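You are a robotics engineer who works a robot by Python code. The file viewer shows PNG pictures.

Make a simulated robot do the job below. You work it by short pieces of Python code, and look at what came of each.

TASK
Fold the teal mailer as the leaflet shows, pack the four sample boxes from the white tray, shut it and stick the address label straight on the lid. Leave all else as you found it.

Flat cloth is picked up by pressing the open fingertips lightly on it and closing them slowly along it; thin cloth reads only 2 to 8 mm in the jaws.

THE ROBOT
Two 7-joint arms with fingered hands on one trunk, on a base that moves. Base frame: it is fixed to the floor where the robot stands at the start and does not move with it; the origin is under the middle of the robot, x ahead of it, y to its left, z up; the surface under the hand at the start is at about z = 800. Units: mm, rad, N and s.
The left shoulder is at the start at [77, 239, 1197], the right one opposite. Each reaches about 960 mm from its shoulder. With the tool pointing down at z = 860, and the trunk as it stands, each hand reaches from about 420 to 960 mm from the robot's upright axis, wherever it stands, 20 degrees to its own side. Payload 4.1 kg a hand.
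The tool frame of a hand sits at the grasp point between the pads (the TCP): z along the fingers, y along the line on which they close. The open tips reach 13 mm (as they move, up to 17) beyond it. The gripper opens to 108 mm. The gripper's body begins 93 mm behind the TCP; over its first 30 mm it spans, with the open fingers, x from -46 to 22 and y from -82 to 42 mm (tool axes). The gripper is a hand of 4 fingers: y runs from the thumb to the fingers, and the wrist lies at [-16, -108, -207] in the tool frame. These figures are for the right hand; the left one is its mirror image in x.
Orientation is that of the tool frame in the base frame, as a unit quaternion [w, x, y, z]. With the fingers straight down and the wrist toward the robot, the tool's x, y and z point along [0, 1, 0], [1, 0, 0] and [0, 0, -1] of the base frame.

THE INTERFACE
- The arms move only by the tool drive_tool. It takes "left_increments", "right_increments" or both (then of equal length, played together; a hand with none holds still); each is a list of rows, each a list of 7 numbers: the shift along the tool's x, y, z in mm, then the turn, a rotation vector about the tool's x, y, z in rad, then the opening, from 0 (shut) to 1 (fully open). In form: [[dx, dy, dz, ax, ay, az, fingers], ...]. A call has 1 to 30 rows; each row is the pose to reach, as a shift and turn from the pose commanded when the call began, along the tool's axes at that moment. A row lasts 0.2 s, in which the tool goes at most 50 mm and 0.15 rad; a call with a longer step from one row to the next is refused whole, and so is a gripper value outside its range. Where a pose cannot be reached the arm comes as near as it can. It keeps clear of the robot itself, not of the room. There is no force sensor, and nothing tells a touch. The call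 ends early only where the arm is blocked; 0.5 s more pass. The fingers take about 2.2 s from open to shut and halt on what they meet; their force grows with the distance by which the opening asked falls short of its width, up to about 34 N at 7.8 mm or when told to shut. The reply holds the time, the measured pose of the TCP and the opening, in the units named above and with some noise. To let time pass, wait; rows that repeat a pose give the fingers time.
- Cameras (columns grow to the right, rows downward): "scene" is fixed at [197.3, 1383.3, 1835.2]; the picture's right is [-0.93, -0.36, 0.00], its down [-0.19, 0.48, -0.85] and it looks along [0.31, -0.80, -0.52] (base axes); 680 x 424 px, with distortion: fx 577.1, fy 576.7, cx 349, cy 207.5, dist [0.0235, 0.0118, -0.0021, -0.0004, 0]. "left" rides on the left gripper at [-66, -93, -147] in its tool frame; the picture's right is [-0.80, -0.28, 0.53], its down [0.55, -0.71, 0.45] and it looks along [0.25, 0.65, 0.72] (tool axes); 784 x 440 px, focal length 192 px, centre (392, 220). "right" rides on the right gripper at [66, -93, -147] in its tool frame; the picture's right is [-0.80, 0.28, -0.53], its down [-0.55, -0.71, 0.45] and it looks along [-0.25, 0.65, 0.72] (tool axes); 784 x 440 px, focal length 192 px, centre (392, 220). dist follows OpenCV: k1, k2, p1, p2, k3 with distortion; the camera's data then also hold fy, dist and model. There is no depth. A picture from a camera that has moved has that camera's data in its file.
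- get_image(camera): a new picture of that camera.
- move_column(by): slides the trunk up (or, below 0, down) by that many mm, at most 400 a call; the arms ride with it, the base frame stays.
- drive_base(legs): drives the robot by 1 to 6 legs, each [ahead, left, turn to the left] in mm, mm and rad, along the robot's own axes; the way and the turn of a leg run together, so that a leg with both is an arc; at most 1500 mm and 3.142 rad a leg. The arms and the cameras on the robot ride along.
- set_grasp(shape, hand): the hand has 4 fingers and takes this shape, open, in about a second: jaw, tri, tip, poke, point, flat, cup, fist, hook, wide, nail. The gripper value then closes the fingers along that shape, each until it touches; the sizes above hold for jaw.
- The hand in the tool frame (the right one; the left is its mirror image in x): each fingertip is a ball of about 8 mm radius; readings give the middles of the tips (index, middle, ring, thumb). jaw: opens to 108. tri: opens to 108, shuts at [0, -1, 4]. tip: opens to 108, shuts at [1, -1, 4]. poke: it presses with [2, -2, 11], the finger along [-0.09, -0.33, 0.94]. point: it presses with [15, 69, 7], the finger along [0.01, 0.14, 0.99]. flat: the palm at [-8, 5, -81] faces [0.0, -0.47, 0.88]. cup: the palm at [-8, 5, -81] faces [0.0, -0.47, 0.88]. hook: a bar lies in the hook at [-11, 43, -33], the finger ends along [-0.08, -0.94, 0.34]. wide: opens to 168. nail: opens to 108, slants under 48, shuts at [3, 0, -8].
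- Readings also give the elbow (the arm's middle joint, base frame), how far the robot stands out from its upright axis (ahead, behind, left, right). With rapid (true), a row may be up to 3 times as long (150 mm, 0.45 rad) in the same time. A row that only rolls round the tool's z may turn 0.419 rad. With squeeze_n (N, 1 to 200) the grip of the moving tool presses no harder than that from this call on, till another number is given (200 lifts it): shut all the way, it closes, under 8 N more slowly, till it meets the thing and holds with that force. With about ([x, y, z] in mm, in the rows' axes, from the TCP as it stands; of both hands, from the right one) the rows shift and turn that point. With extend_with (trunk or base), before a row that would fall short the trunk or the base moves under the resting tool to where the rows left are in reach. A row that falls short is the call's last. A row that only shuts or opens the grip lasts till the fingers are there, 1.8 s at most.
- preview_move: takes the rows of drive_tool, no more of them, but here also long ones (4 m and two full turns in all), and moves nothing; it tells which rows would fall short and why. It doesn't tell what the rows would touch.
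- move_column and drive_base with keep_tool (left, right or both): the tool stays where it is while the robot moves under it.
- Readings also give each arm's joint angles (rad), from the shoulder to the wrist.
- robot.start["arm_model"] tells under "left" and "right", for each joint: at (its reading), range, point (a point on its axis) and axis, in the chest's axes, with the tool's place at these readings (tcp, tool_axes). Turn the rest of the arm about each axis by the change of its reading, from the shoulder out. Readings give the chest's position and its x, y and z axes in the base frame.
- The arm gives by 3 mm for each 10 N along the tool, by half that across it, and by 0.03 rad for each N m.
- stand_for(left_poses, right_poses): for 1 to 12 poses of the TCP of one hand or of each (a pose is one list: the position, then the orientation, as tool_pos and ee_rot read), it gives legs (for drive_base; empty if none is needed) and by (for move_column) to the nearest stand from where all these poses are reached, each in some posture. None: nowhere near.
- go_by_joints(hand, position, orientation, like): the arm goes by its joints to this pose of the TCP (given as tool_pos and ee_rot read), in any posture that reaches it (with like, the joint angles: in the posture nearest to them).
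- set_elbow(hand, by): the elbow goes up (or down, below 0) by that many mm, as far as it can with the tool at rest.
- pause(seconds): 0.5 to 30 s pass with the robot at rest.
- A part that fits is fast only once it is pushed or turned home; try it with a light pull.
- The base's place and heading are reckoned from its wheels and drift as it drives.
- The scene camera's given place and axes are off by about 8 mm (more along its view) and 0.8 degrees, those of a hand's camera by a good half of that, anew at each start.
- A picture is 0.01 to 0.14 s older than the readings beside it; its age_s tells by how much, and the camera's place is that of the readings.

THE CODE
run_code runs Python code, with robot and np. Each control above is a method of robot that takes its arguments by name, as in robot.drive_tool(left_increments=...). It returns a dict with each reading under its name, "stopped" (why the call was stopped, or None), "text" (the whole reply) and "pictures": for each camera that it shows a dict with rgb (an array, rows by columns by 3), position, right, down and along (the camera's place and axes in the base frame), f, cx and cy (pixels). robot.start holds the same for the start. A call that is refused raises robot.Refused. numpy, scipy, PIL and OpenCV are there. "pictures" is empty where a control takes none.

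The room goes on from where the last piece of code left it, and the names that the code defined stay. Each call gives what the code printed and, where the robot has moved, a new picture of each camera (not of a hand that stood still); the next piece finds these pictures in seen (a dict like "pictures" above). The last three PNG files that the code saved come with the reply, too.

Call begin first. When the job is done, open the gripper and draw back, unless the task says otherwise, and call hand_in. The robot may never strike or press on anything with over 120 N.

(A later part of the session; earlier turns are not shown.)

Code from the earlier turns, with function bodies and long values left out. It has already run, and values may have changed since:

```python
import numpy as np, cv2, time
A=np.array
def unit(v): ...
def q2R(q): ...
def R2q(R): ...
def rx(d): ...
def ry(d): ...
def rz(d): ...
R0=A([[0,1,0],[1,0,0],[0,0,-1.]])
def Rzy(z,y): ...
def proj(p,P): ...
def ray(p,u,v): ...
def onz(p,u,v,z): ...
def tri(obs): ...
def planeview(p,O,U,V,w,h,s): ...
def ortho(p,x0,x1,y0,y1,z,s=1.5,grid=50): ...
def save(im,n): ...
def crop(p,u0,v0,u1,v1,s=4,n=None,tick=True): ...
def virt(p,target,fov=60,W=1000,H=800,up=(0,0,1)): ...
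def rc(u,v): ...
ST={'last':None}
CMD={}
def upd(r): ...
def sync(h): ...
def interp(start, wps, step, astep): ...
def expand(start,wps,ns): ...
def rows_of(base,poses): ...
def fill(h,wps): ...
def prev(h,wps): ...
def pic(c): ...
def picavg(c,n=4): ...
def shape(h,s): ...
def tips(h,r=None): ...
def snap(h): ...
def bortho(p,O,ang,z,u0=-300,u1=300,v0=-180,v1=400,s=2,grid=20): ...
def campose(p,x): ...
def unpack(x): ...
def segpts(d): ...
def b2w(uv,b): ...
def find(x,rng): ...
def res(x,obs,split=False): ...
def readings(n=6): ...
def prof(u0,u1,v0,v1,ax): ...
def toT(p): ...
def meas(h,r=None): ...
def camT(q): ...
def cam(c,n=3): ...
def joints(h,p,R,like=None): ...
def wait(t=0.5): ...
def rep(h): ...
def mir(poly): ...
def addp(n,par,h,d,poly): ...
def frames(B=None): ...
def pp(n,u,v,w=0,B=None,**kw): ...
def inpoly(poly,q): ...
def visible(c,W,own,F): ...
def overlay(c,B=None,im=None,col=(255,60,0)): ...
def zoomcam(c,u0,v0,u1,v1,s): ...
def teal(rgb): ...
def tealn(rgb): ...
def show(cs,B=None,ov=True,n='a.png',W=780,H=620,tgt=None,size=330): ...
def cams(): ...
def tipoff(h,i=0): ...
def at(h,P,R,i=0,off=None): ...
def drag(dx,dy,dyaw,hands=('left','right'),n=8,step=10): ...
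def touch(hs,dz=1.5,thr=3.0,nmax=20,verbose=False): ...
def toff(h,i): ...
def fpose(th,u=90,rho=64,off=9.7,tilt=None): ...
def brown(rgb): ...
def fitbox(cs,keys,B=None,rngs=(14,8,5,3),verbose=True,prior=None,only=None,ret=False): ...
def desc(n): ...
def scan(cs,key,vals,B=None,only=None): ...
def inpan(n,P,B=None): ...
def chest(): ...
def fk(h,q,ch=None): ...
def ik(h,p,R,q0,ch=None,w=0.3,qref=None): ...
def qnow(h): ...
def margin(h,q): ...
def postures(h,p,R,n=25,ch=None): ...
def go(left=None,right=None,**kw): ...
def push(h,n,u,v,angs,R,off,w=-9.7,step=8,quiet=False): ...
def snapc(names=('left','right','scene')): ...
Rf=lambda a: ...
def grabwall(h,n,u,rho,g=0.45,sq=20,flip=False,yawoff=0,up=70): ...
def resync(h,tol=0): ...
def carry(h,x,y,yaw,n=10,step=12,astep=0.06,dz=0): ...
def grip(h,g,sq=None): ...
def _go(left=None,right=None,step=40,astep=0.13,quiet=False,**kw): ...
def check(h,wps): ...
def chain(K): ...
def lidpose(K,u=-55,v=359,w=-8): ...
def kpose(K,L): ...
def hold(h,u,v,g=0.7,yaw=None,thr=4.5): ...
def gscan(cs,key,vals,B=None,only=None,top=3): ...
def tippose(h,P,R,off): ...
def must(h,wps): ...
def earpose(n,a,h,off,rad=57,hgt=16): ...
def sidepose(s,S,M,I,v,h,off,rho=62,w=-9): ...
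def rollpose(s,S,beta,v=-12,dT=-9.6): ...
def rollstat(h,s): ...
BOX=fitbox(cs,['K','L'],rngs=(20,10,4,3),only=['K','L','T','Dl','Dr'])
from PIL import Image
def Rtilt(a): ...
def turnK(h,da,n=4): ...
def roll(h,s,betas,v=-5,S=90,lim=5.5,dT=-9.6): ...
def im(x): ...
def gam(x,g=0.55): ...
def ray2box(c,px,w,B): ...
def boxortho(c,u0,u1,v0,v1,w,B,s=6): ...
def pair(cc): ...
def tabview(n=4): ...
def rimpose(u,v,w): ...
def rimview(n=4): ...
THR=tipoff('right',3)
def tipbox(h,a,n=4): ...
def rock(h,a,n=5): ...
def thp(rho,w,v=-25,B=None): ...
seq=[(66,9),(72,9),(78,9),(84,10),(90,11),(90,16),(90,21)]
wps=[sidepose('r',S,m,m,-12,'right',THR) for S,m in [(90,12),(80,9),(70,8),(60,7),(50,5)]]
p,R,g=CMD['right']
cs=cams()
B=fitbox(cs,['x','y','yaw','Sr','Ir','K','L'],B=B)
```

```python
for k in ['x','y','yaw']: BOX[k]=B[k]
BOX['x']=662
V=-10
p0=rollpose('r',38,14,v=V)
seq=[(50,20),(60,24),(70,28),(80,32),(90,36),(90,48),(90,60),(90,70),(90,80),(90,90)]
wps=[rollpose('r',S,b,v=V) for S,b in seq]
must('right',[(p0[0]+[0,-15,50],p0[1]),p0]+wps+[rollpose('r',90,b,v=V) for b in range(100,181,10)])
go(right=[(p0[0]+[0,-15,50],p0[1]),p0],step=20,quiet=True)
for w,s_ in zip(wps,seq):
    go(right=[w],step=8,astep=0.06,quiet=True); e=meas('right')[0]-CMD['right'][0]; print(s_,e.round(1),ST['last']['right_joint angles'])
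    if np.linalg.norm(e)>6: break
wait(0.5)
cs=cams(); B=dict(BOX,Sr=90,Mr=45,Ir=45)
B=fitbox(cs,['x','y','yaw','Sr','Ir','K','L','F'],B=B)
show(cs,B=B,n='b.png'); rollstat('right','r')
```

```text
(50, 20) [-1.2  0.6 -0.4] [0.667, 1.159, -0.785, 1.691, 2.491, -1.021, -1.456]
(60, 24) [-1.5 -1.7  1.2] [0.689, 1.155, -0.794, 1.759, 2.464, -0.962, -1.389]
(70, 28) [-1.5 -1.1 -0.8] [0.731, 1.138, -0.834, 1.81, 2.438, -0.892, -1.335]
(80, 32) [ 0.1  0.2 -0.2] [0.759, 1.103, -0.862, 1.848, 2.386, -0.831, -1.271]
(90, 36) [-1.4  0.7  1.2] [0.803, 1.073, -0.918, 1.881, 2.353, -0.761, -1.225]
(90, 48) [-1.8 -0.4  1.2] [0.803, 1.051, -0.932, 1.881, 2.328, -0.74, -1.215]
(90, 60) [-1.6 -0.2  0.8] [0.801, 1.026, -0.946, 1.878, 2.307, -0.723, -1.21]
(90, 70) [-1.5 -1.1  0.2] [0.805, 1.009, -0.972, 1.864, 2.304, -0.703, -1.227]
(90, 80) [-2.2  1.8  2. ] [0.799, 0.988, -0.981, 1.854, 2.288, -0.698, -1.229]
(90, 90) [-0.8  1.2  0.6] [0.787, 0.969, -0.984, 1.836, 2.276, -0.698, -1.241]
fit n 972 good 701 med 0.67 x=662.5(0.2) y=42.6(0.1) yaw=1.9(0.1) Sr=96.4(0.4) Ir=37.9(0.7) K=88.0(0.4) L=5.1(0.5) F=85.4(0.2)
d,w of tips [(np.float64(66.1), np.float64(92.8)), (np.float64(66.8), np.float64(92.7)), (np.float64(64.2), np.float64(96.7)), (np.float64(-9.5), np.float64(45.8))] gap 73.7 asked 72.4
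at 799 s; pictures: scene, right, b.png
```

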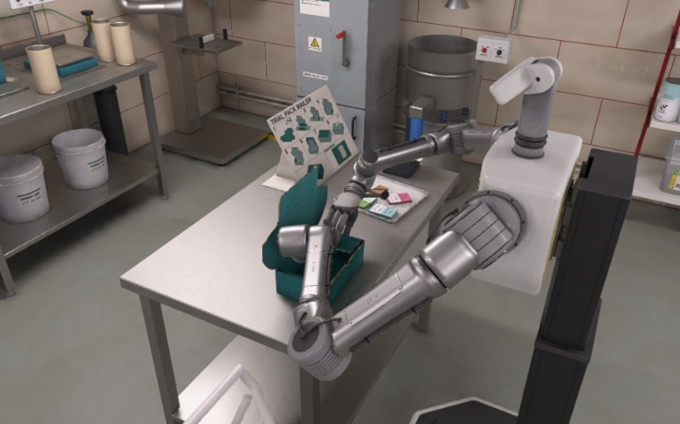

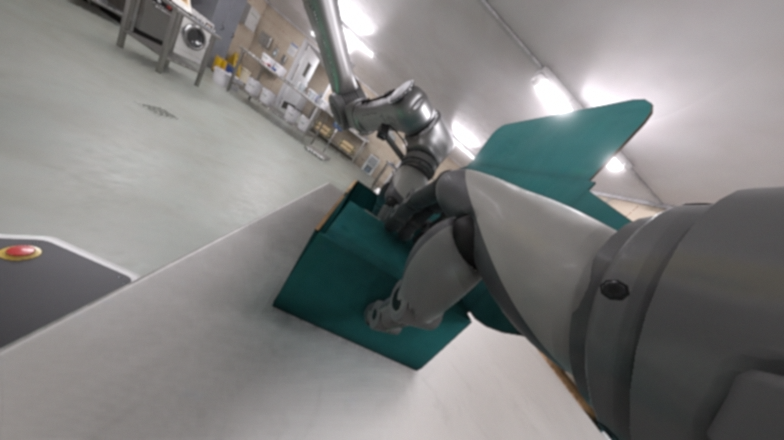

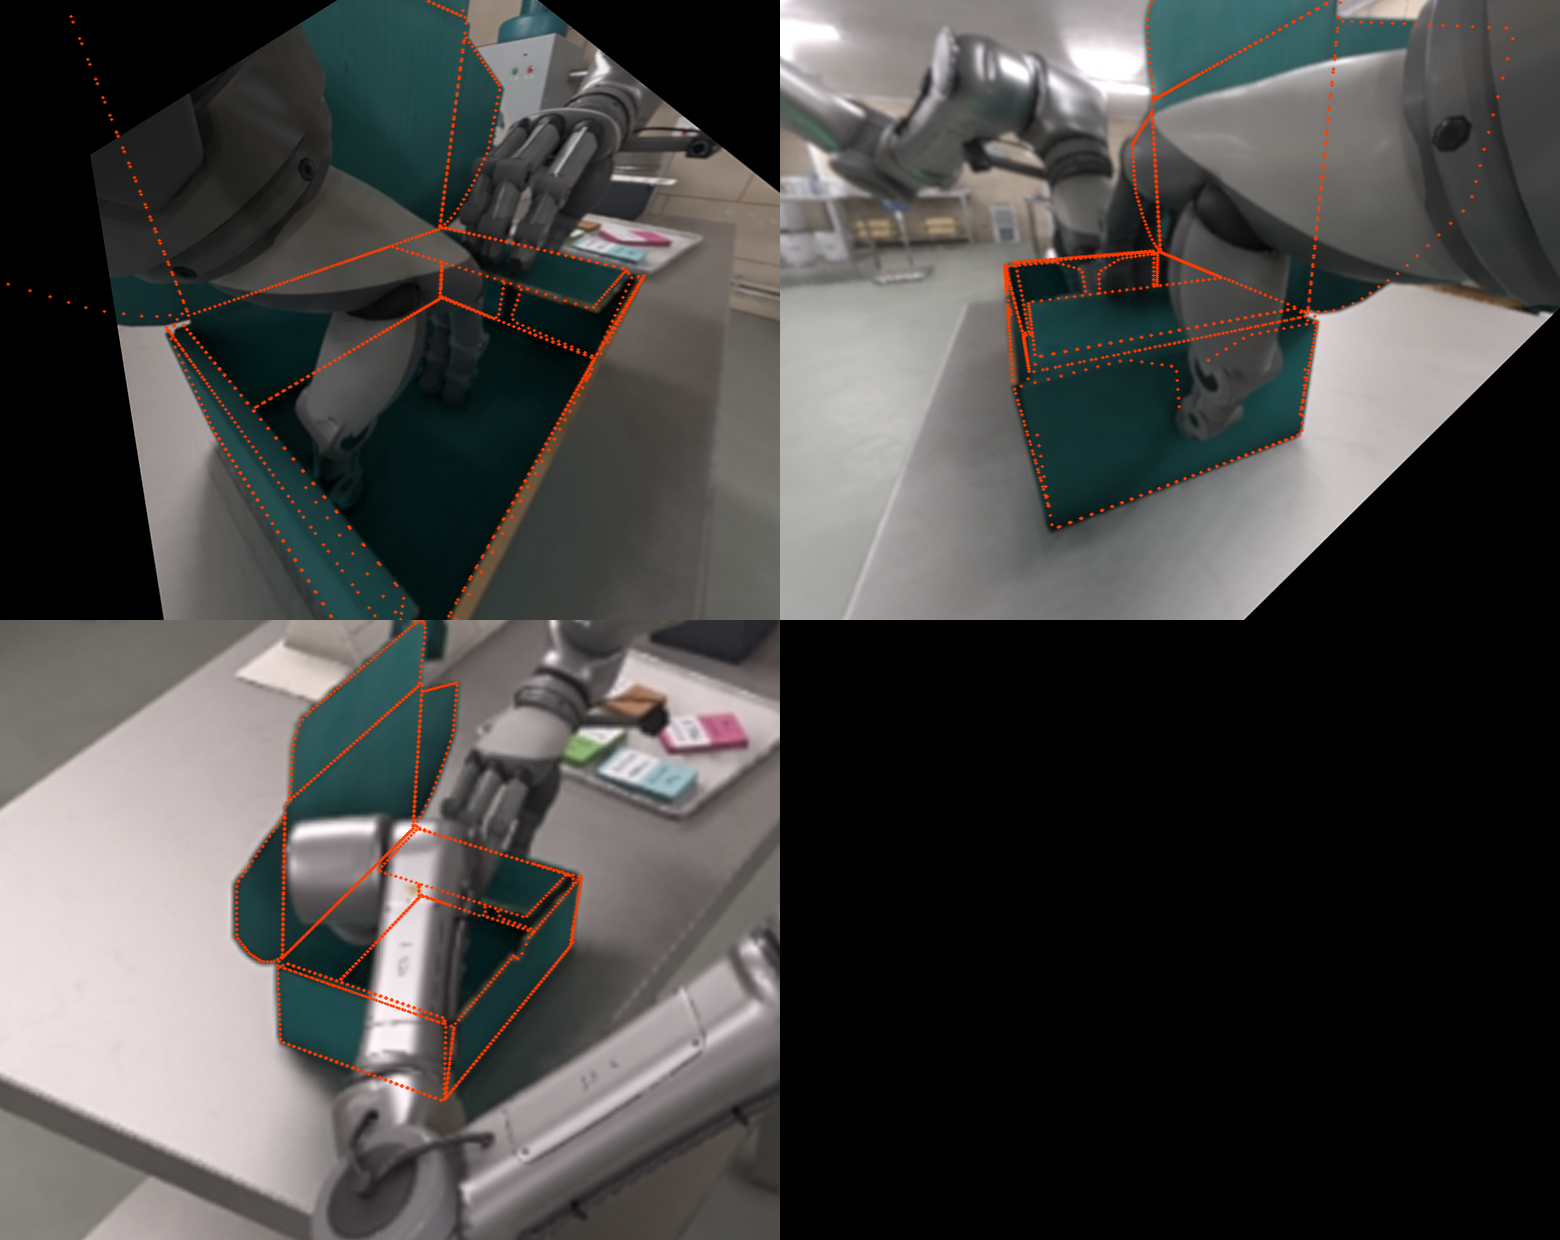

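```python
ok=roll('right','r',[100,110,118,124,130,136,142,148,154,160,165,170,174,177,180],v=V)
cs=cams(); 
B=fitbox(cs,['x','y','yaw','F','K','L'],B=dict(BOX,Sr=90,Mr=90,Ir=90))
show(cs,B=B,n='b.png',ov=False)
```

```text
100 err [-1.2  1.6  2.3] d,w [(65.5, 83.8), (-7.9, 47.7)] gap 66.2 asked 67.0
110 err [-0.7  0.   1.8] d,w [(60.3, 72.8), (-9.7, 46.6)] gap 58.1 asked 61.2
118 err [-0.6  1.6  1.2] d,w [(60.7, 65.6), (-10.3, 44.2)] gap 57.1 asked 56.2
124 err [-0.2  1.4  1.1] d,w [(58.3, 60.1), (-8.2, 43.6)] gap 52.5 asked 52.4
130 err [0.5 0.4 2. ] d,w [(51.5, 55.7), (-10.5, 43.0)] gap 47.6 asked 48.4
136 err [-0.   0.5  1.2] d,w [(48.5, 51.4), (-10.2, 41.7)] gap 45.6 asked 44.3
142 err [0.6 0.5 2.4] d,w [(44.7, 47.7), (-9.3, 42.3)] gap 40.8 asked 40.0
148 err [-2.3 -0.5  2.4] d,w [(37.5, 44.2), (-9.2, 40.9)] gap 34.3 asked 35.5
154 err [-0.5 -0.8  1.3] d,w [(32.8, 42.0), (-8.4, 39.1)] gap 33.0 asked 30.9
160 err [-0.1 -0.1  0. ] d,w [(27.1, 37.6), (-7.4, 36.9)] gap 26.1 asked 26.2
165 err [-0.8  1.1  2.1] d,w [(26.3, 38.5), (-8.2, 38.3)] gap 23.2 asked 22.3
170 err [-0.9  2.8  4. ] d,w [(26.6, 39.9), (-7.3, 39.6)] gap 21.1 asked 18.3
STOP
fit n 966 good 688 med 0.69 x=661.9(0.1) y=43.9(0.1) yaw=1.5(0.0) F=86.4(0.2) K=89.0(0.4) L=3.5(0.5)
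at 808 s; pictures: scene, right, b.png
```

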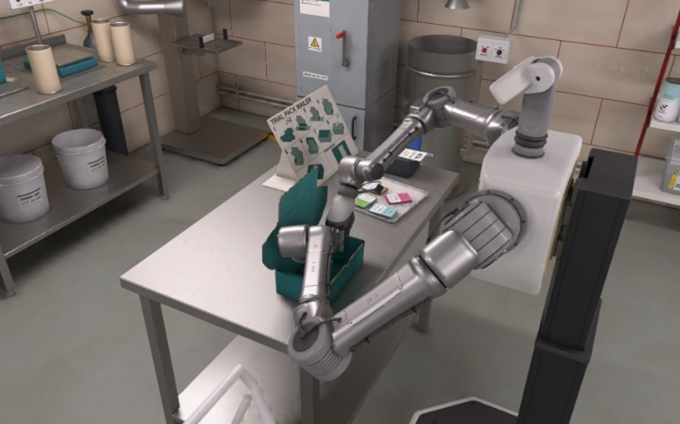

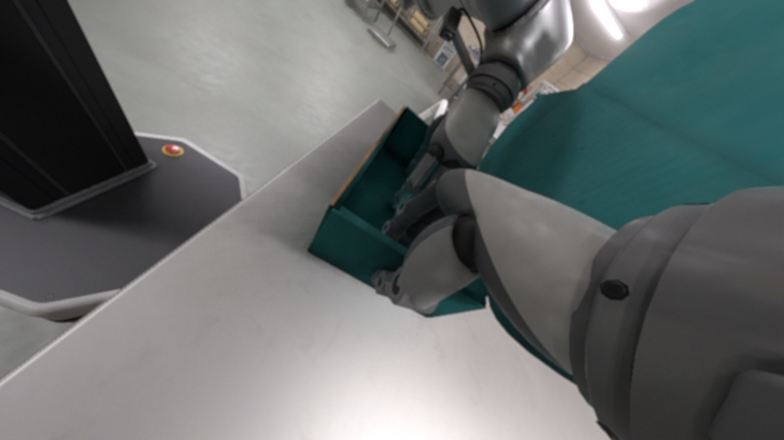

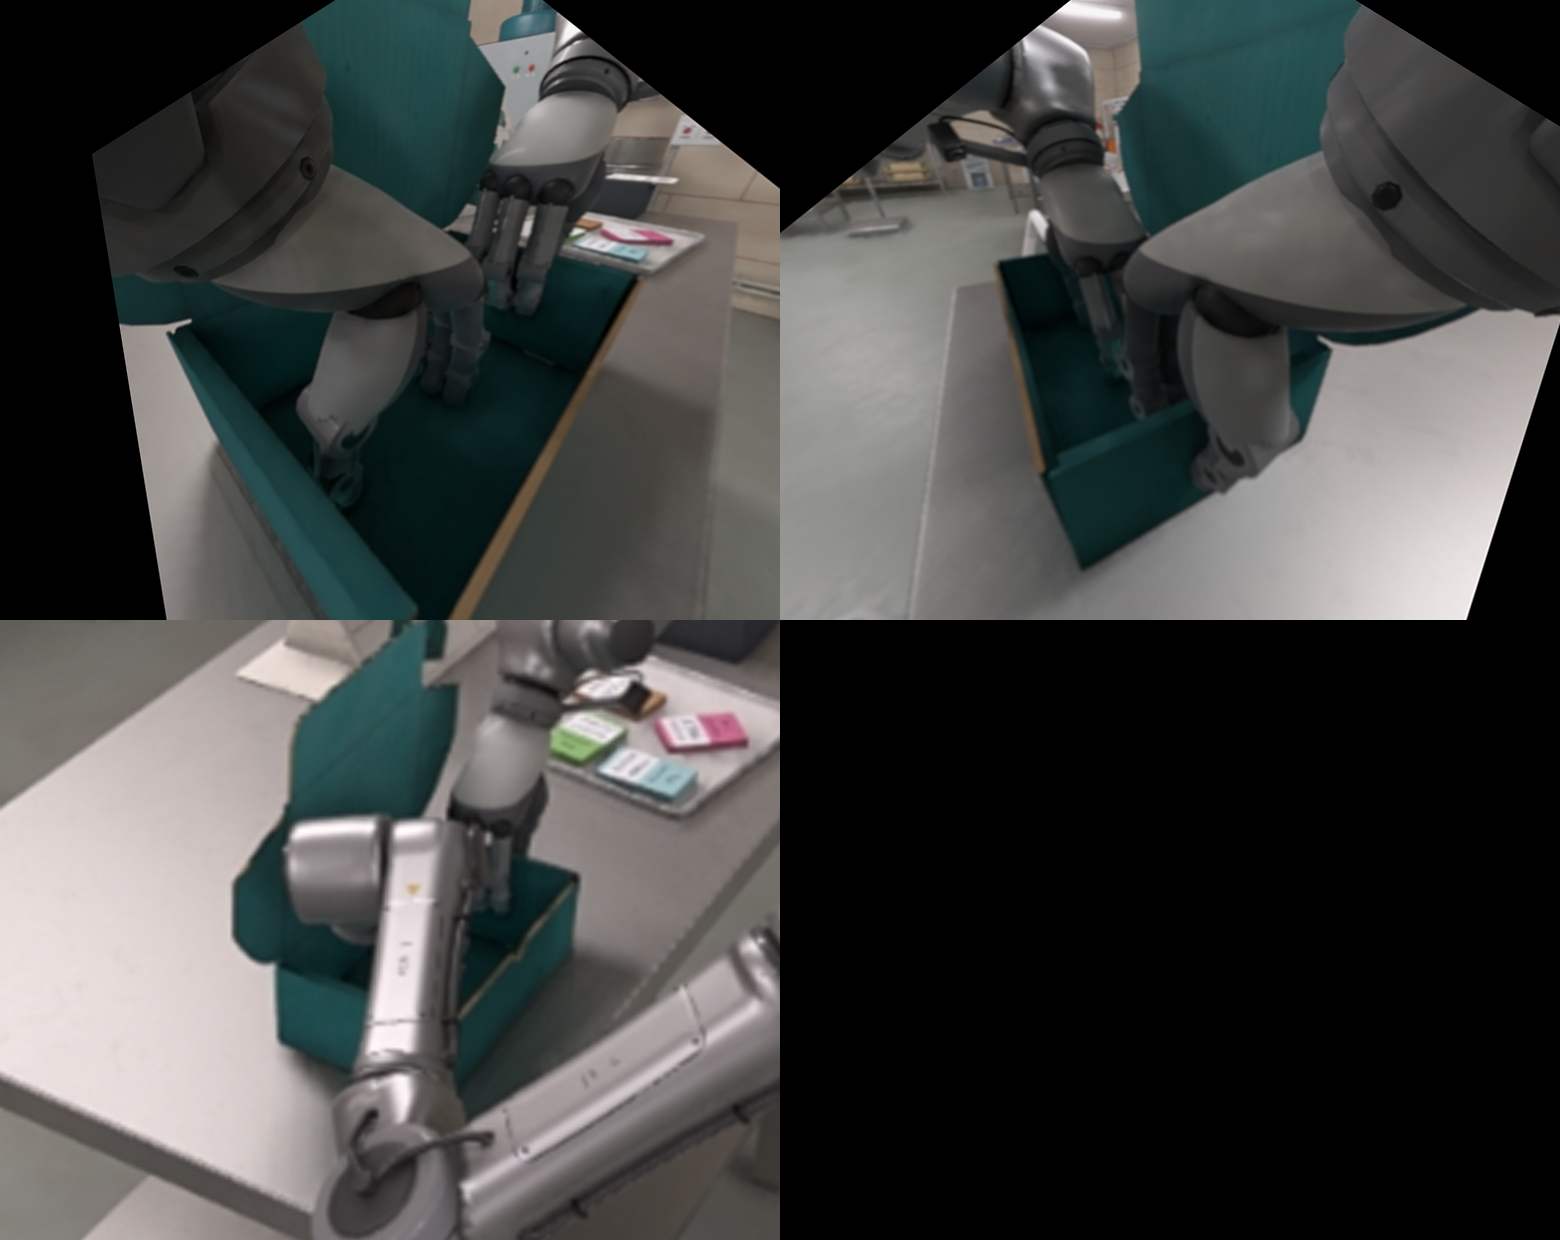

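```python
def tabR(n=4): return gam(virt(cam('left',n),pp('B',110,-40,8),fov=22,W=520,H=400),.5)
ims=[tabR()]
for b,dz in [(170,3),(175,4),(180,4)]:
    p,R,g=rollpose('r',90,b,v=V)
    go(right=[(p+[0,0,dz],R,g)],step=4,astep=0.04,quiet=True,squeeze_n=25); wait(0.5)
    print(b,(meas('right')[0]-CMD['right'][0]).round(1)); rollstat('right','r'); ims.append(tabR())
while len(ims)<4: ims.append(ims[0]*0)
Image.fromarray(np.vstack([np.hstack(ims[:2]),np.hstack(ims[2:4])])).save('a.png')
```

```text
170 [0.  1.6 0.2]
d,w of tips [(np.float64(24.2), np.float64(38.8)), (np.float64(24.8), np.float64(38.8)), (np.float64(23.0), np.float64(41.6)), (np.float64(-8.6), np.float64(38.9))] gap 21.9 asked 18.3
175 [-1.1  3.1  0.8]
d,w of tips [(np.float64(24.7), np.float64(39.1)), (np.float64(24.5), np.float64(39.8)), (np.float64(22.6), np.float64(42.3)), (np.float64(-7.7), np.float64(40.1))] gap 19.1 asked 14.4
180 [-0.3  3.7  0.6]
d,w of tips [(np.float64(22.4), np.float64(37.7)), (np.float64(23.0), np.float64(39.1)), (np.float64(21.2), np.float64(41.7)), (np.float64(-9.1), np.float64(39.4))] gap 18.0 asked 10.5
at 812 s; pictures: scene, right, a.png
```

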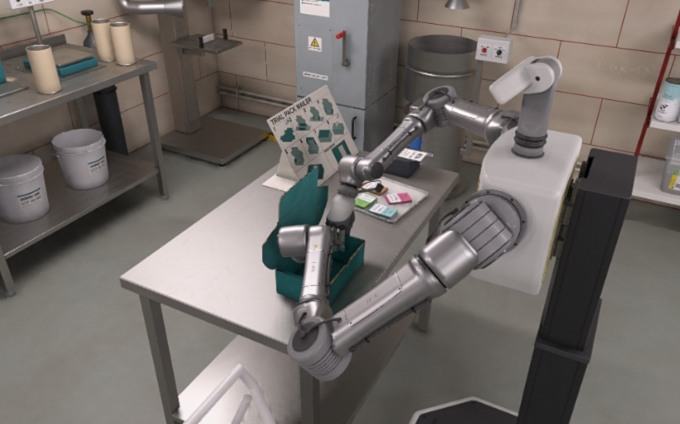

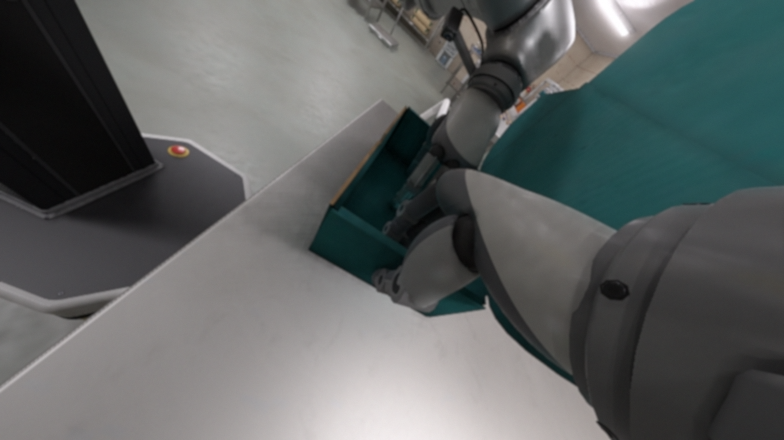

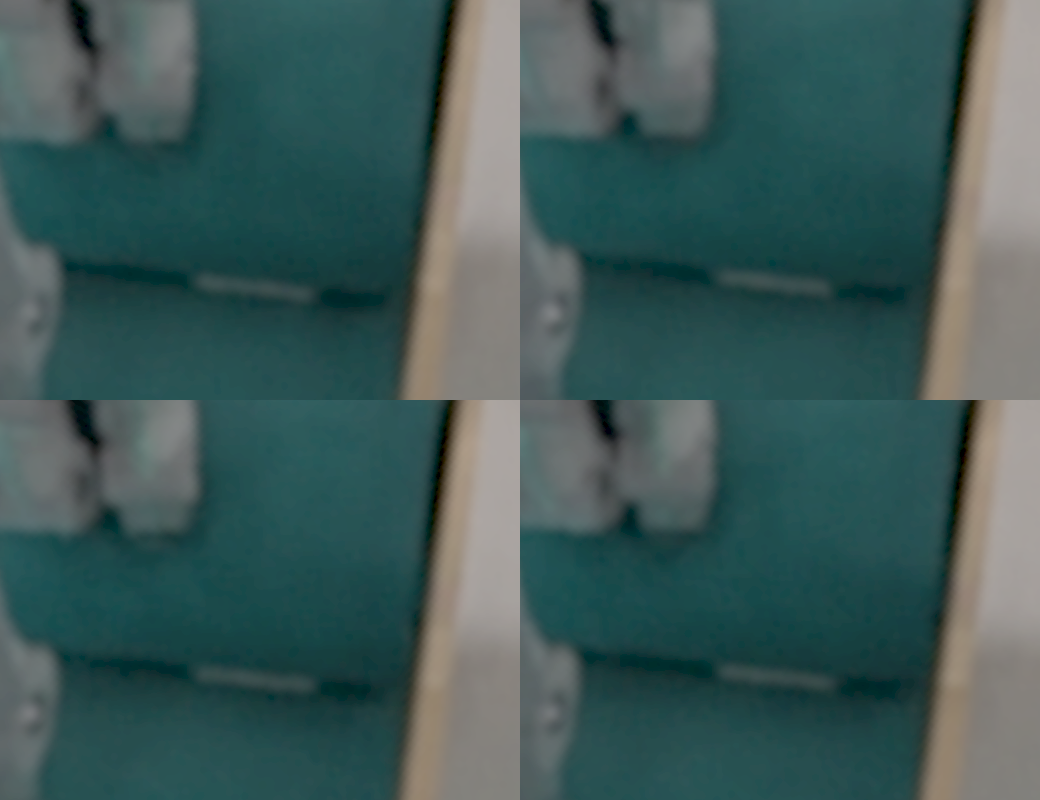

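```python
grip('right',0.0,34); rollstat('right','r'); ims=[tabR()]
def tiltgrip(h,a,s):
    c=tips(h)[3]; p,R,g=CMD[h]; ax=rz(BOX['yaw']); Q=ax@rx(a*s)@ax.T
    go(**{h:[(c+Q@(p-c),Q@R)]},astep=0.04,quiet=True)
for i in range(3):
    T_=inpan('B',tips('right'))
    if 120.2-T_[1,0]<17: break
    tiltgrip('right',4,1); wait(0.5)
    print((meas('right')[0]-CMD['right'][0]).round(1)); rollstat('right','r'); ims.append(tabR())
while len(ims)<4: ims.append(ims[0]*0)
Image.fromarray(np.vstack([np.hstack(ims[:2]),np.hstack(ims[2:4])])).save('a.png')
```

```text
right gap 9.4 [[11.2, 8.5, 3.4], [-8.6, 9.2, 0.9], [-26.9, 9.7, -1.1], [1.6, -10.2, 2.3]]
d,w of tips [(np.float64(11.8), np.float64(37.9)), (np.float64(12.6), np.float64(40.4)), (np.float64(13.2), np.float64(42.5)), (np.float64(-6.8), np.float64(38.8))] gap 9.4 asked 0.0
at 814 s; pictures: scene, right, a.png
```

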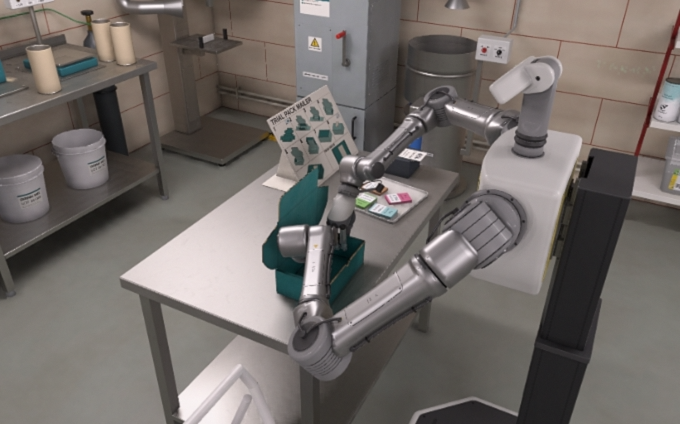

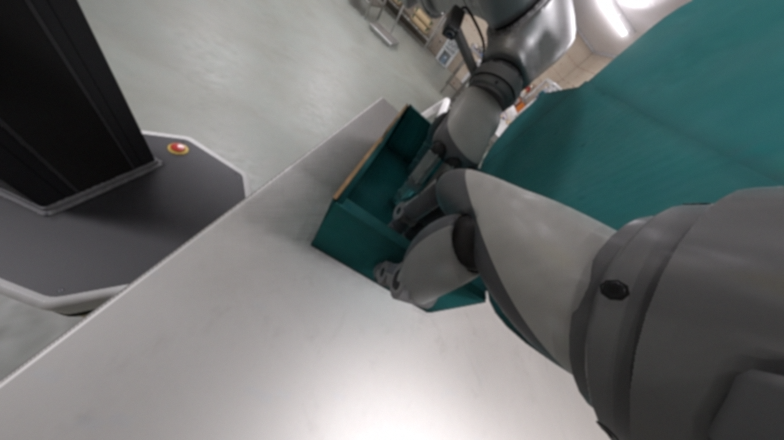

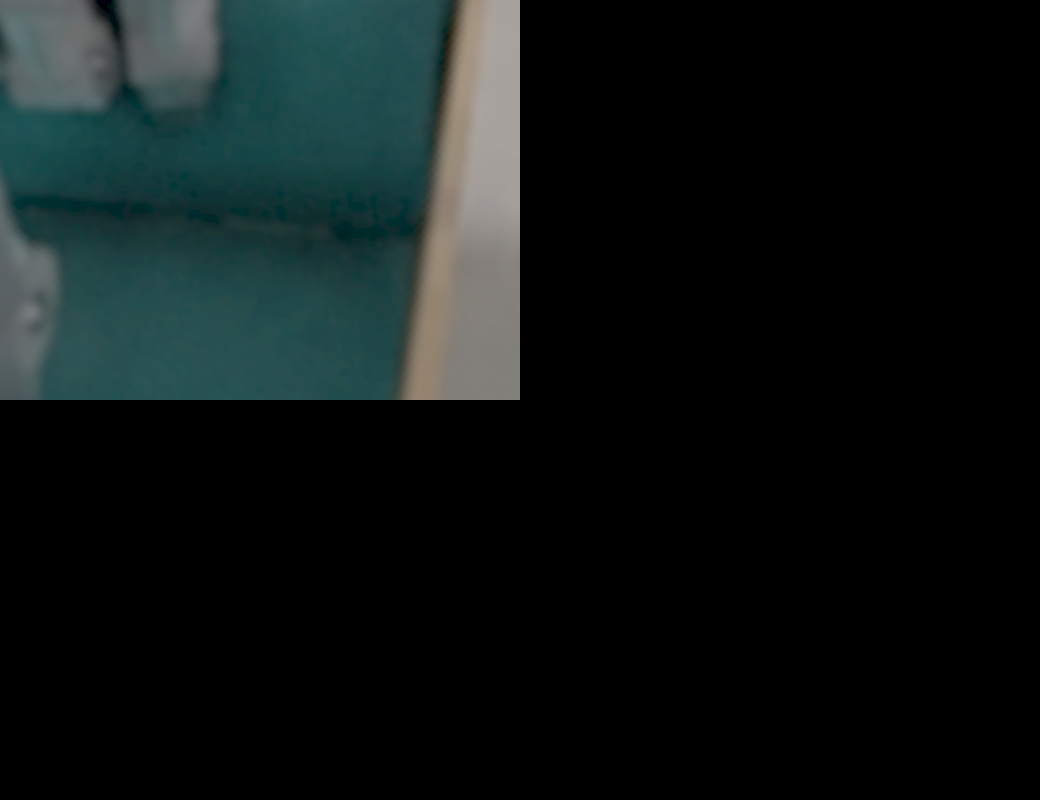

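```python
ims=[tabR()]
for g in (0.15,0.3,0.55):
    grip('right',g); ims.append(tabR())
Image.fromarray(np.vstack([np.hstack(ims[:2]),np.hstack(ims[2:4])])).save('a.png')
```

```text
right gap 19.3 [[10.5, 13.2, 3.5], [-9.2, 10.9, 1.7], [-26.8, 14.0, -1.6], [-0.1, -15.1, 1.5]]
right gap 30.8 [[7.4, 24.7, 4.4], [-9.9, 24.2, 3.9], [-27.8, 23.7, -0.4], [-2.7, -24.9, 3.6]]
right gap 59.0 [[8.9, 36.8, 4.0], [-9.8, 37.1, 3.2], [-27.0, 37.0, 0.0], [-4.2, -38.4, 3.1]]
at 819 s; pictures: scene, right, a.png
```

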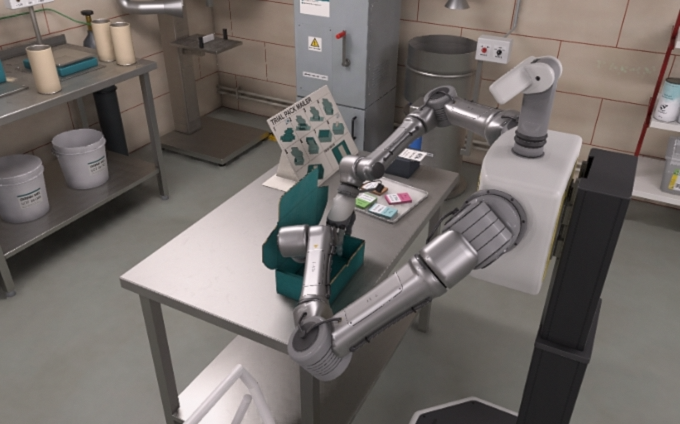

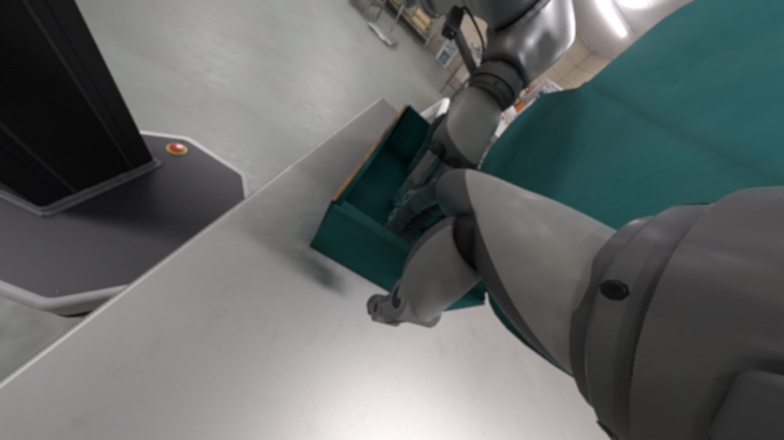

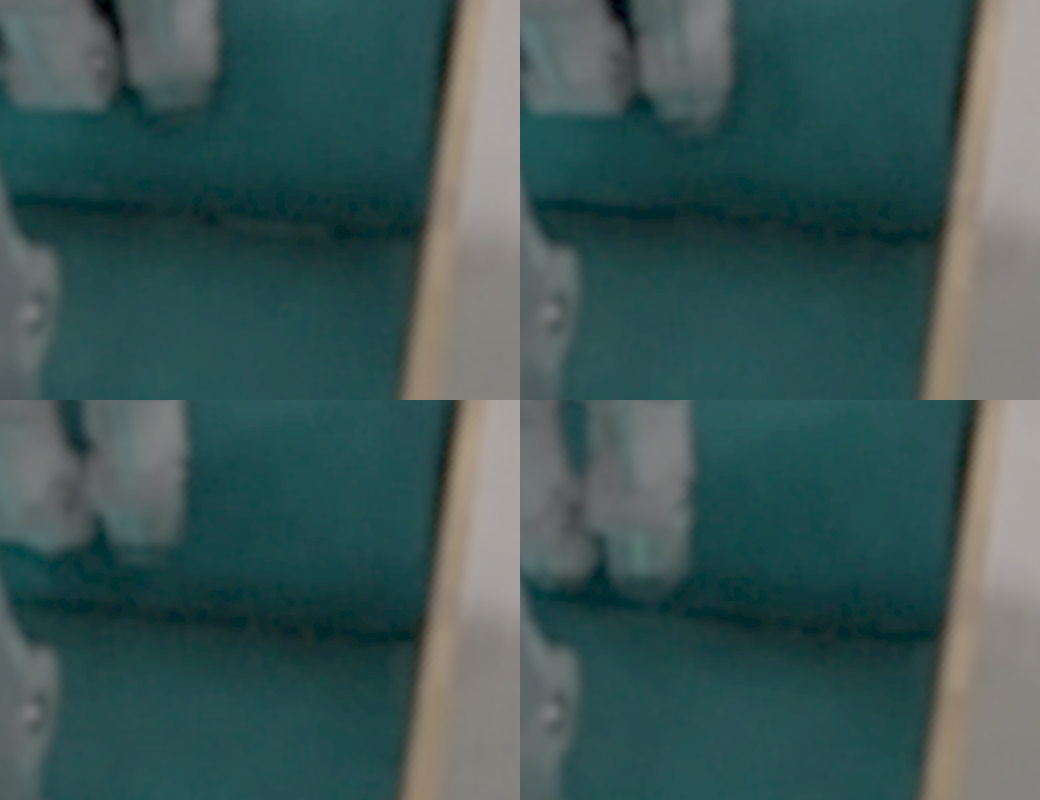

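```python
BOX.update(B); BOX.update(Sr=90,Mr=90,Ir=90,EFr=90,EKr=90,EFl=90,EKl=90)
p,R,g=CMD['right']; go(right=[(p+[0,0,90],R)],step=20,quiet=True)
p,R,g=CMD['left']; go(left=[(p+[0,0,125],R),(pp('B',-170,-40,150),rz(-75)@R0)],step=25,quiet=True)
wps=[(A([660,-260,1000.]),rz(50)@R0,1.0),(A([780,-520,930.]),rz(0)@R0)]
must('right',wps); go(right=wps); wait(0.6)
t1=cam('right',5); print(t1['position'])
o=ortho(t1,500,900,-660,-280,817,2.6,50); save(o,'a.png')
```

```text
right at [ 778.  -520.2  931.5] err [-2.  -0.2  1.5] rot err [0.2 0.  0.4] gap 104.9 elbow [ 349. -568. 1268.] q [ 1.12  1.53 -1.53  1.69  1.21 -0.52  0.71]
[ 690.12 -456.33 1078.5 ]
at 828 s; pictures: scene, right, left, a.png
```

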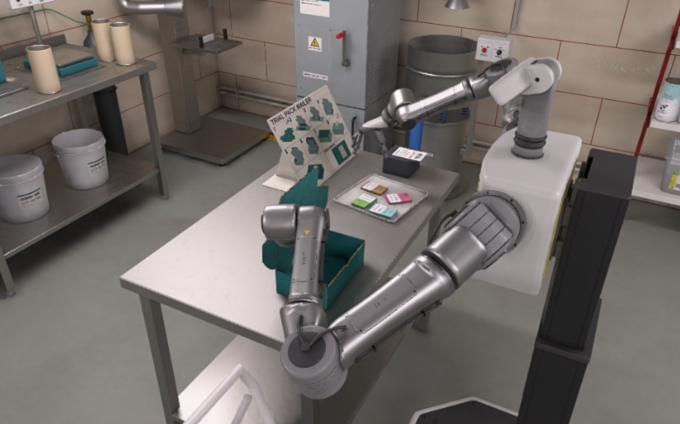

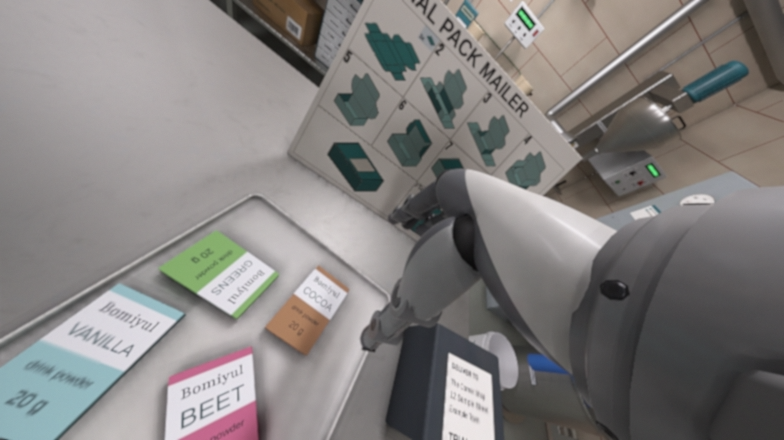

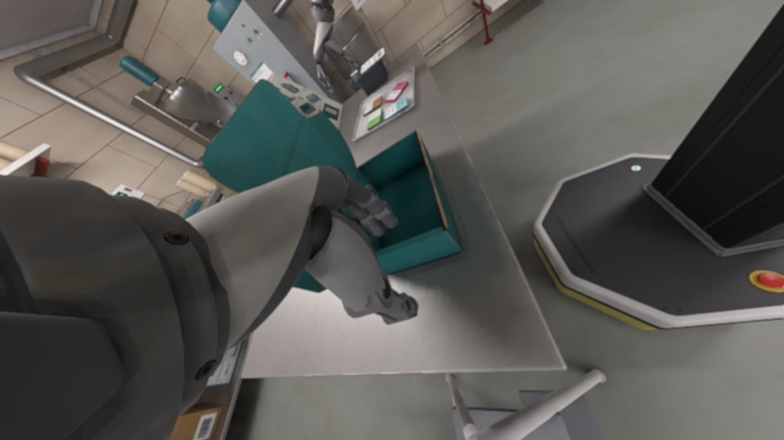

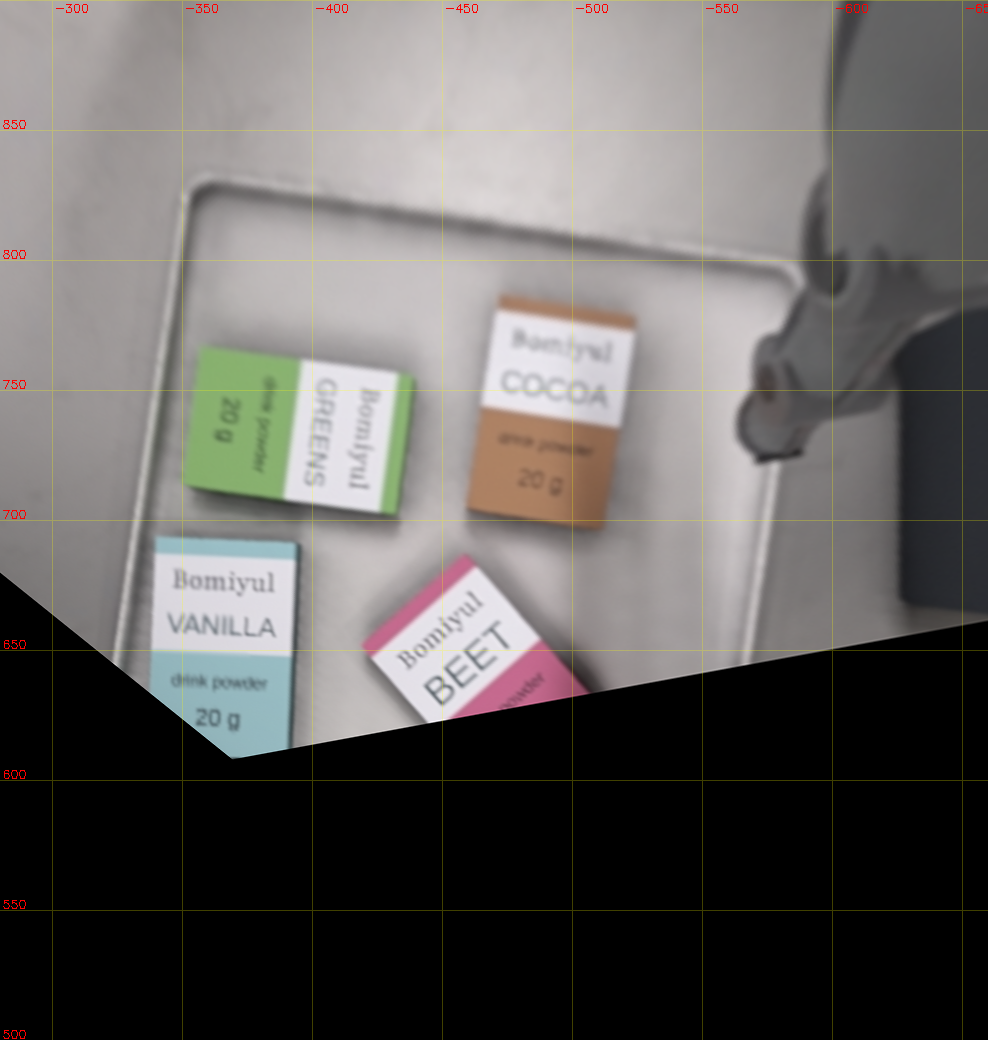

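```python
wps=[(A([650,-500,890.]),rz(0)@R0)]
must('right',wps); go(right=wps); wait(0.6)
t2=cam('right',5); print(t2['position'])
wps=[(A([690,-400,900.]),rz(70)@R0)]
must('right',wps); go(right=wps); wait(0.6)
t3=cam('right',5); print(t3['position'])
save(np.hstack([A(ortho(t,540,840,-600,-300,817,2.6,50)) for t in (t2,t3)]),'a.png')
```

```text
right at [ 648.9 -500.   889.8] err [-1.1 -0.  -0.2] rot err [ 0.1 -0.1  0.3] gap 104.9 elbow [ 258. -591. 1276.] q [ 0.76  1.74 -1.44  2.02  0.59 -0.4   1.24]
[ 560.92 -438.25 1037.1 ]
right at [ 688.7 -399.7  899.7] err [-1.3  0.3 -0.3] rot err [0.  0.  0.6] gap 104.9 elbow [ 364. -561. 1264.] q [ 1.13  1.48 -1.43  1.71  2.28 -0.8  -1.14]
[ 600.22 -461.08 1047.5 ]
at 832 s; pictures: scene, right, a.png
```

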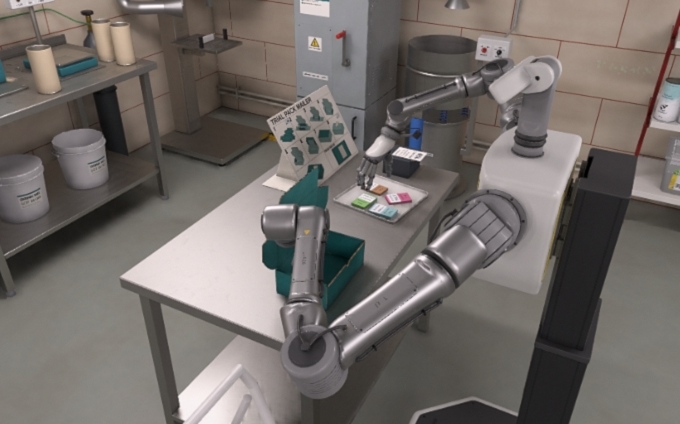

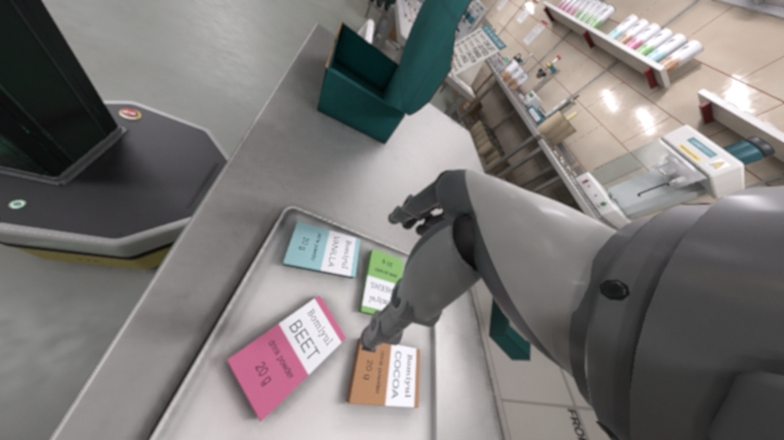

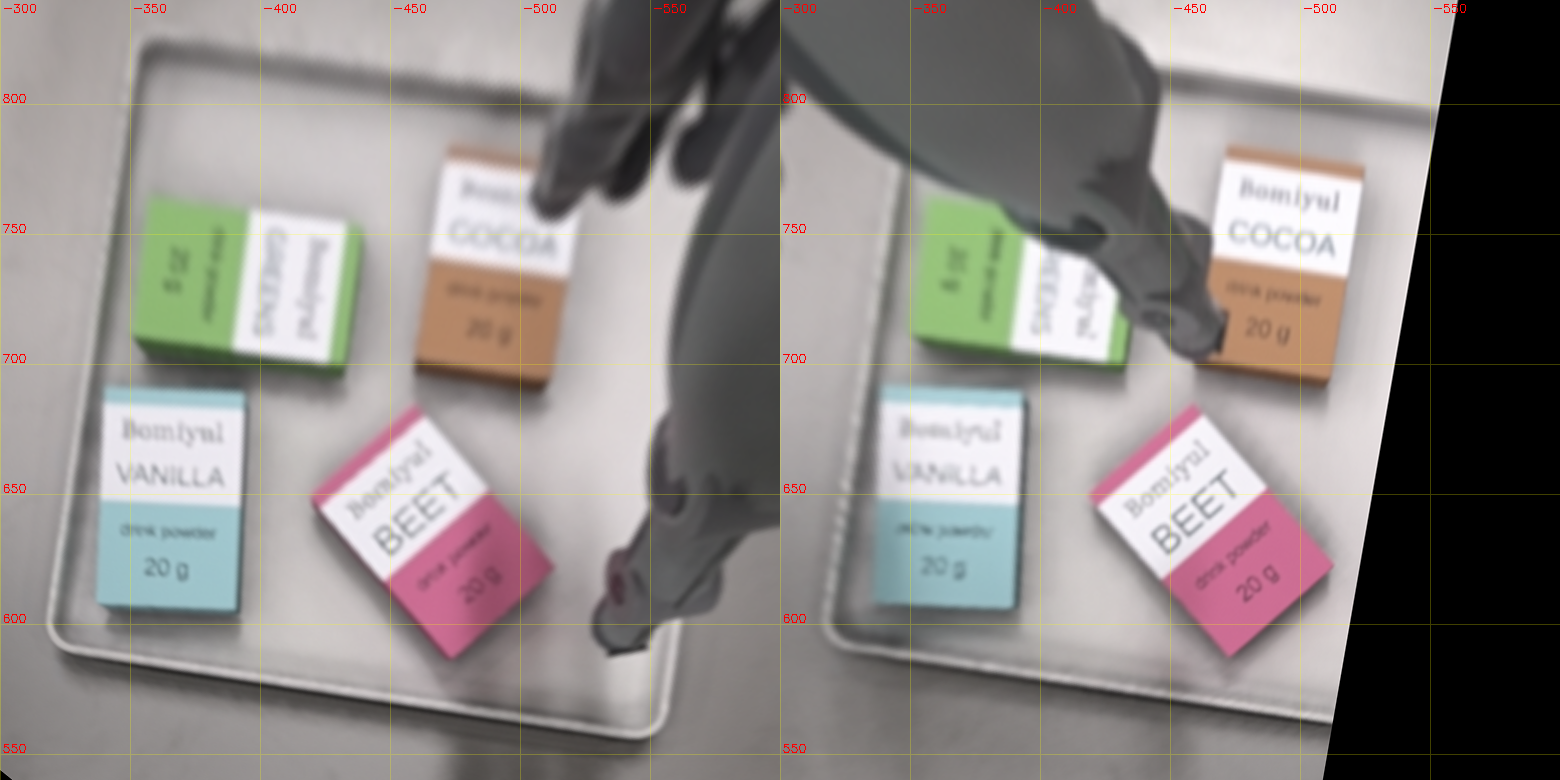

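```python
def o2w(c,px,x1,y1,z0=817,z=814,s=2.6):
    P=A([x1-px[1]/s,y1-px[0]/s,z0]); C=c['position']; return C+(P-C)*(z-C[2])/(z0-C[2])
def rect(cor):
    cor=A(cor); c=cor.mean(0); a=(cor[0]+cor[1]-cor[2]-cor[3])/2; b=(cor[0]+cor[3]-cor[1]-cor[2])/2
    return dict(c=c,L=np.linalg.norm(a),W=np.linalg.norm(b),yaw=np.degrees(np.arctan2(a[1],a[0])))
SM={}
SM['pink']=rect([o2w(t2,p,840,-300) for p in [(311,496),(416,404),(554,567),(451,659)]])
SM['blue']=rect([o2w(t2,p,840,-300) for p in [(105,388),(245,393),(237,610),(97,604)]])
SM['cocoa']=rect([o2w(t1,p,900,-280) for p in [(500,295),(637,316),(604,529),(467,508)]])
SM['green']=rect([o2w(t1,p,900,-280) for p in [(202,346),(185,484),(397,514),(414,376)]])
for k,v in SM.items(): print(k,{a:np.round(b,1) for a,b in v.items()})
shape('right','tri')
def approach(name,yaw,g,off=(0,0),z=835):
    s=SM[name]; R=rz(yaw)@R0; P=s['c']+rz(yaw)@A([off[0],off[1],0]); P[2]=z
    must('right',[(P+[0,0,60],R,g),(A([P[0],P[1],812]),R)])
    go(right=[(P+[0,0,60],R,g)],quiet=True); wait(0.5); go(right=[(P,R)],step=20); wait(0.5)
    c=cam('right',3); o=A(ortho(c,P[0]-90,P[0]+90,P[1]-90,P[1]+90,814,4,20)).copy()
    for t in tips('right')[[0,1,3]]: cv2.circle(o,(int((P[1]+90-t[1])*4),int((P[0]+90-t[0])*4)),32,(255,0,0),1)
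    print(tips('right').round(1)); return o
save(approach('pink',SM['pink']['yaw'],0.92),'a.png')
```

```text
pink {'c': array([ 636.6, -466.9,  814. ]), 'L': np.float64(83.5), 'W': np.float64(54.1), 'yaw': np.float64(40.5)}
blue {'c': array([ 649.4, -364.8,  814. ]), 'L': np.float64(84.5), 'W': np.float64(54.6), 'yaw': np.float64(-2.1)}
cocoa {'c': array([ 742.1, -492.7,  814. ]), 'L': np.float64(83.9), 'W': np.float64(53.9), 'yaw': np.float64(-8.8)}
green {'c': array([ 735.1, -394.5,  814. ]), 'L': np.float64(83.3), 'W': np.float64(54.1), 'yaw': np.float64(81.9)}
right tri [[9.1, 61.2, 4.9], [-10.3, 61.3, 3.9], [-27.0, -8.4, -57.9], [-7.0, -61.4, 1.6]] None
right at [ 633.8 -465.3  834.5] err [-2.8  1.6 -0.5] rot err [0.3 0.  0.3] gap 100.1 elbow [ 309. -579. 1273.] q [ 1.03  1.63 -1.64  1.88  2.05 -0.3  -0.67]
[[ 671.1 -420.4  830.9]
 [ 683.7 -435.1  831.5]
 [ 645.2 -490.8  894.2]
 [ 595.  -508.2  831.2]]
at 837 s; pictures: scene, right, a.png
```

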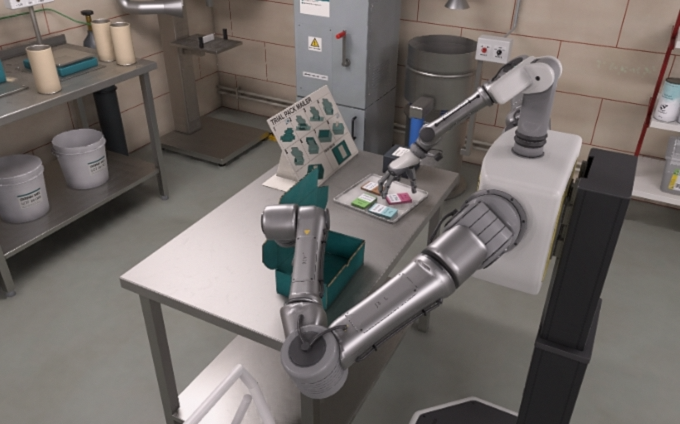

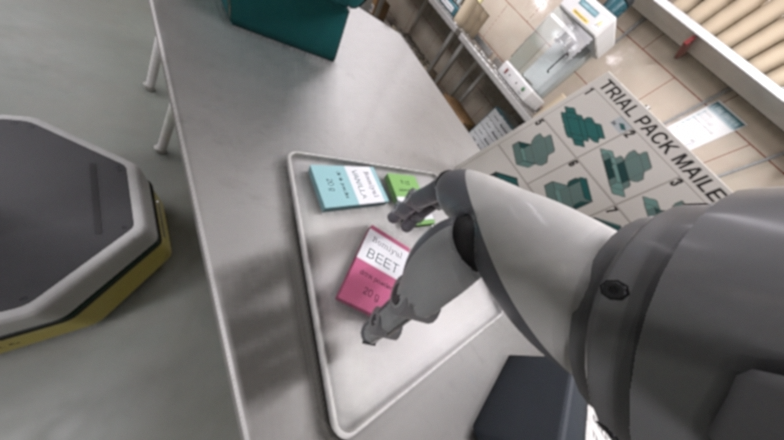

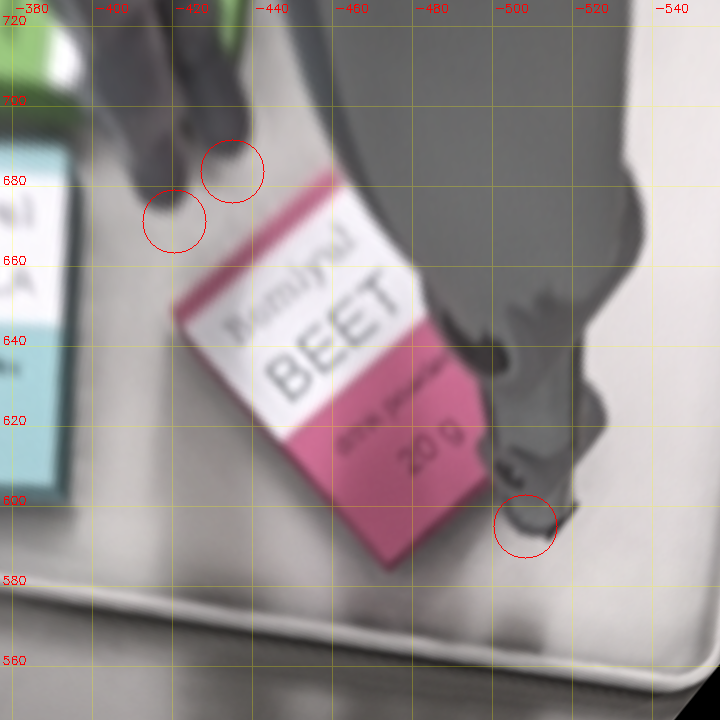

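```python
def down(h,zstart,thr=2.0,dz=1.2,nmax=10,back=0.7):
    p,R,g=CMD[h]; go(**{h:[(A([p[0],p[1],zstart]),R)]},step=6,quiet=True); wait(0.5)
    base=np.clip(meas(h)[0][2]-CMD[h][0][2],-2,1.5)
    for i in range(nmax):
        go(**{h:[(CMD[h][0]-[0,0,dz],R)]},quiet=True); e=meas(h)[0][2]-CMD[h][0][2]
        print(round(CMD[h][0][2],1),round(meas(h)[0][2],1),tips(h)[[0,1,3],2].round(1))
        if e-base>thr: break
    z=meas(h)[0][2]-base+back-1.0
    go(**{h:[(A([p[0],p[1],z]),R)]},quiet=True); print('base',round(base,1),'at',meas(h)[0].round(1))
down('right',818)
grip('right',0.0,10)
p,R,g=CMD['right']; go(right=[(p+[0,0,8],R),(p+[0,0,16],R),(p+[0,0,60],R)],step=10); wait(0.5)
cs=snapc(); show(cs,n='b.png',ov=False,tgt=meas('right')[0],size=200)
```

```text
816.8 816.0 [812.3 813.  812.6]
815.6 816.6 [813.2 812.6 812.9]
814.4 816.3 [813.  813.  812.5]
base -0.9 at [ 637.2 -465.   817.1]
right gap 86.9 [[9.8, 45.9, 4.8], [-9.5, 46.1, 3.7], [-26.4, -8.1, -62.8], [-5.4, -51.0, 3.9]]
right at [ 637.6 -465.1  876.3] err [ 1.   1.8 -0.6] rot err [ 0.1 -0.   0.3] gap 82.4 elbow [ 293. -580. 1295.] q [ 1.12  1.69 -1.64  1.92  2.04 -0.37 -0.63]
at 845 s; pictures: scene, right, b.png
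```

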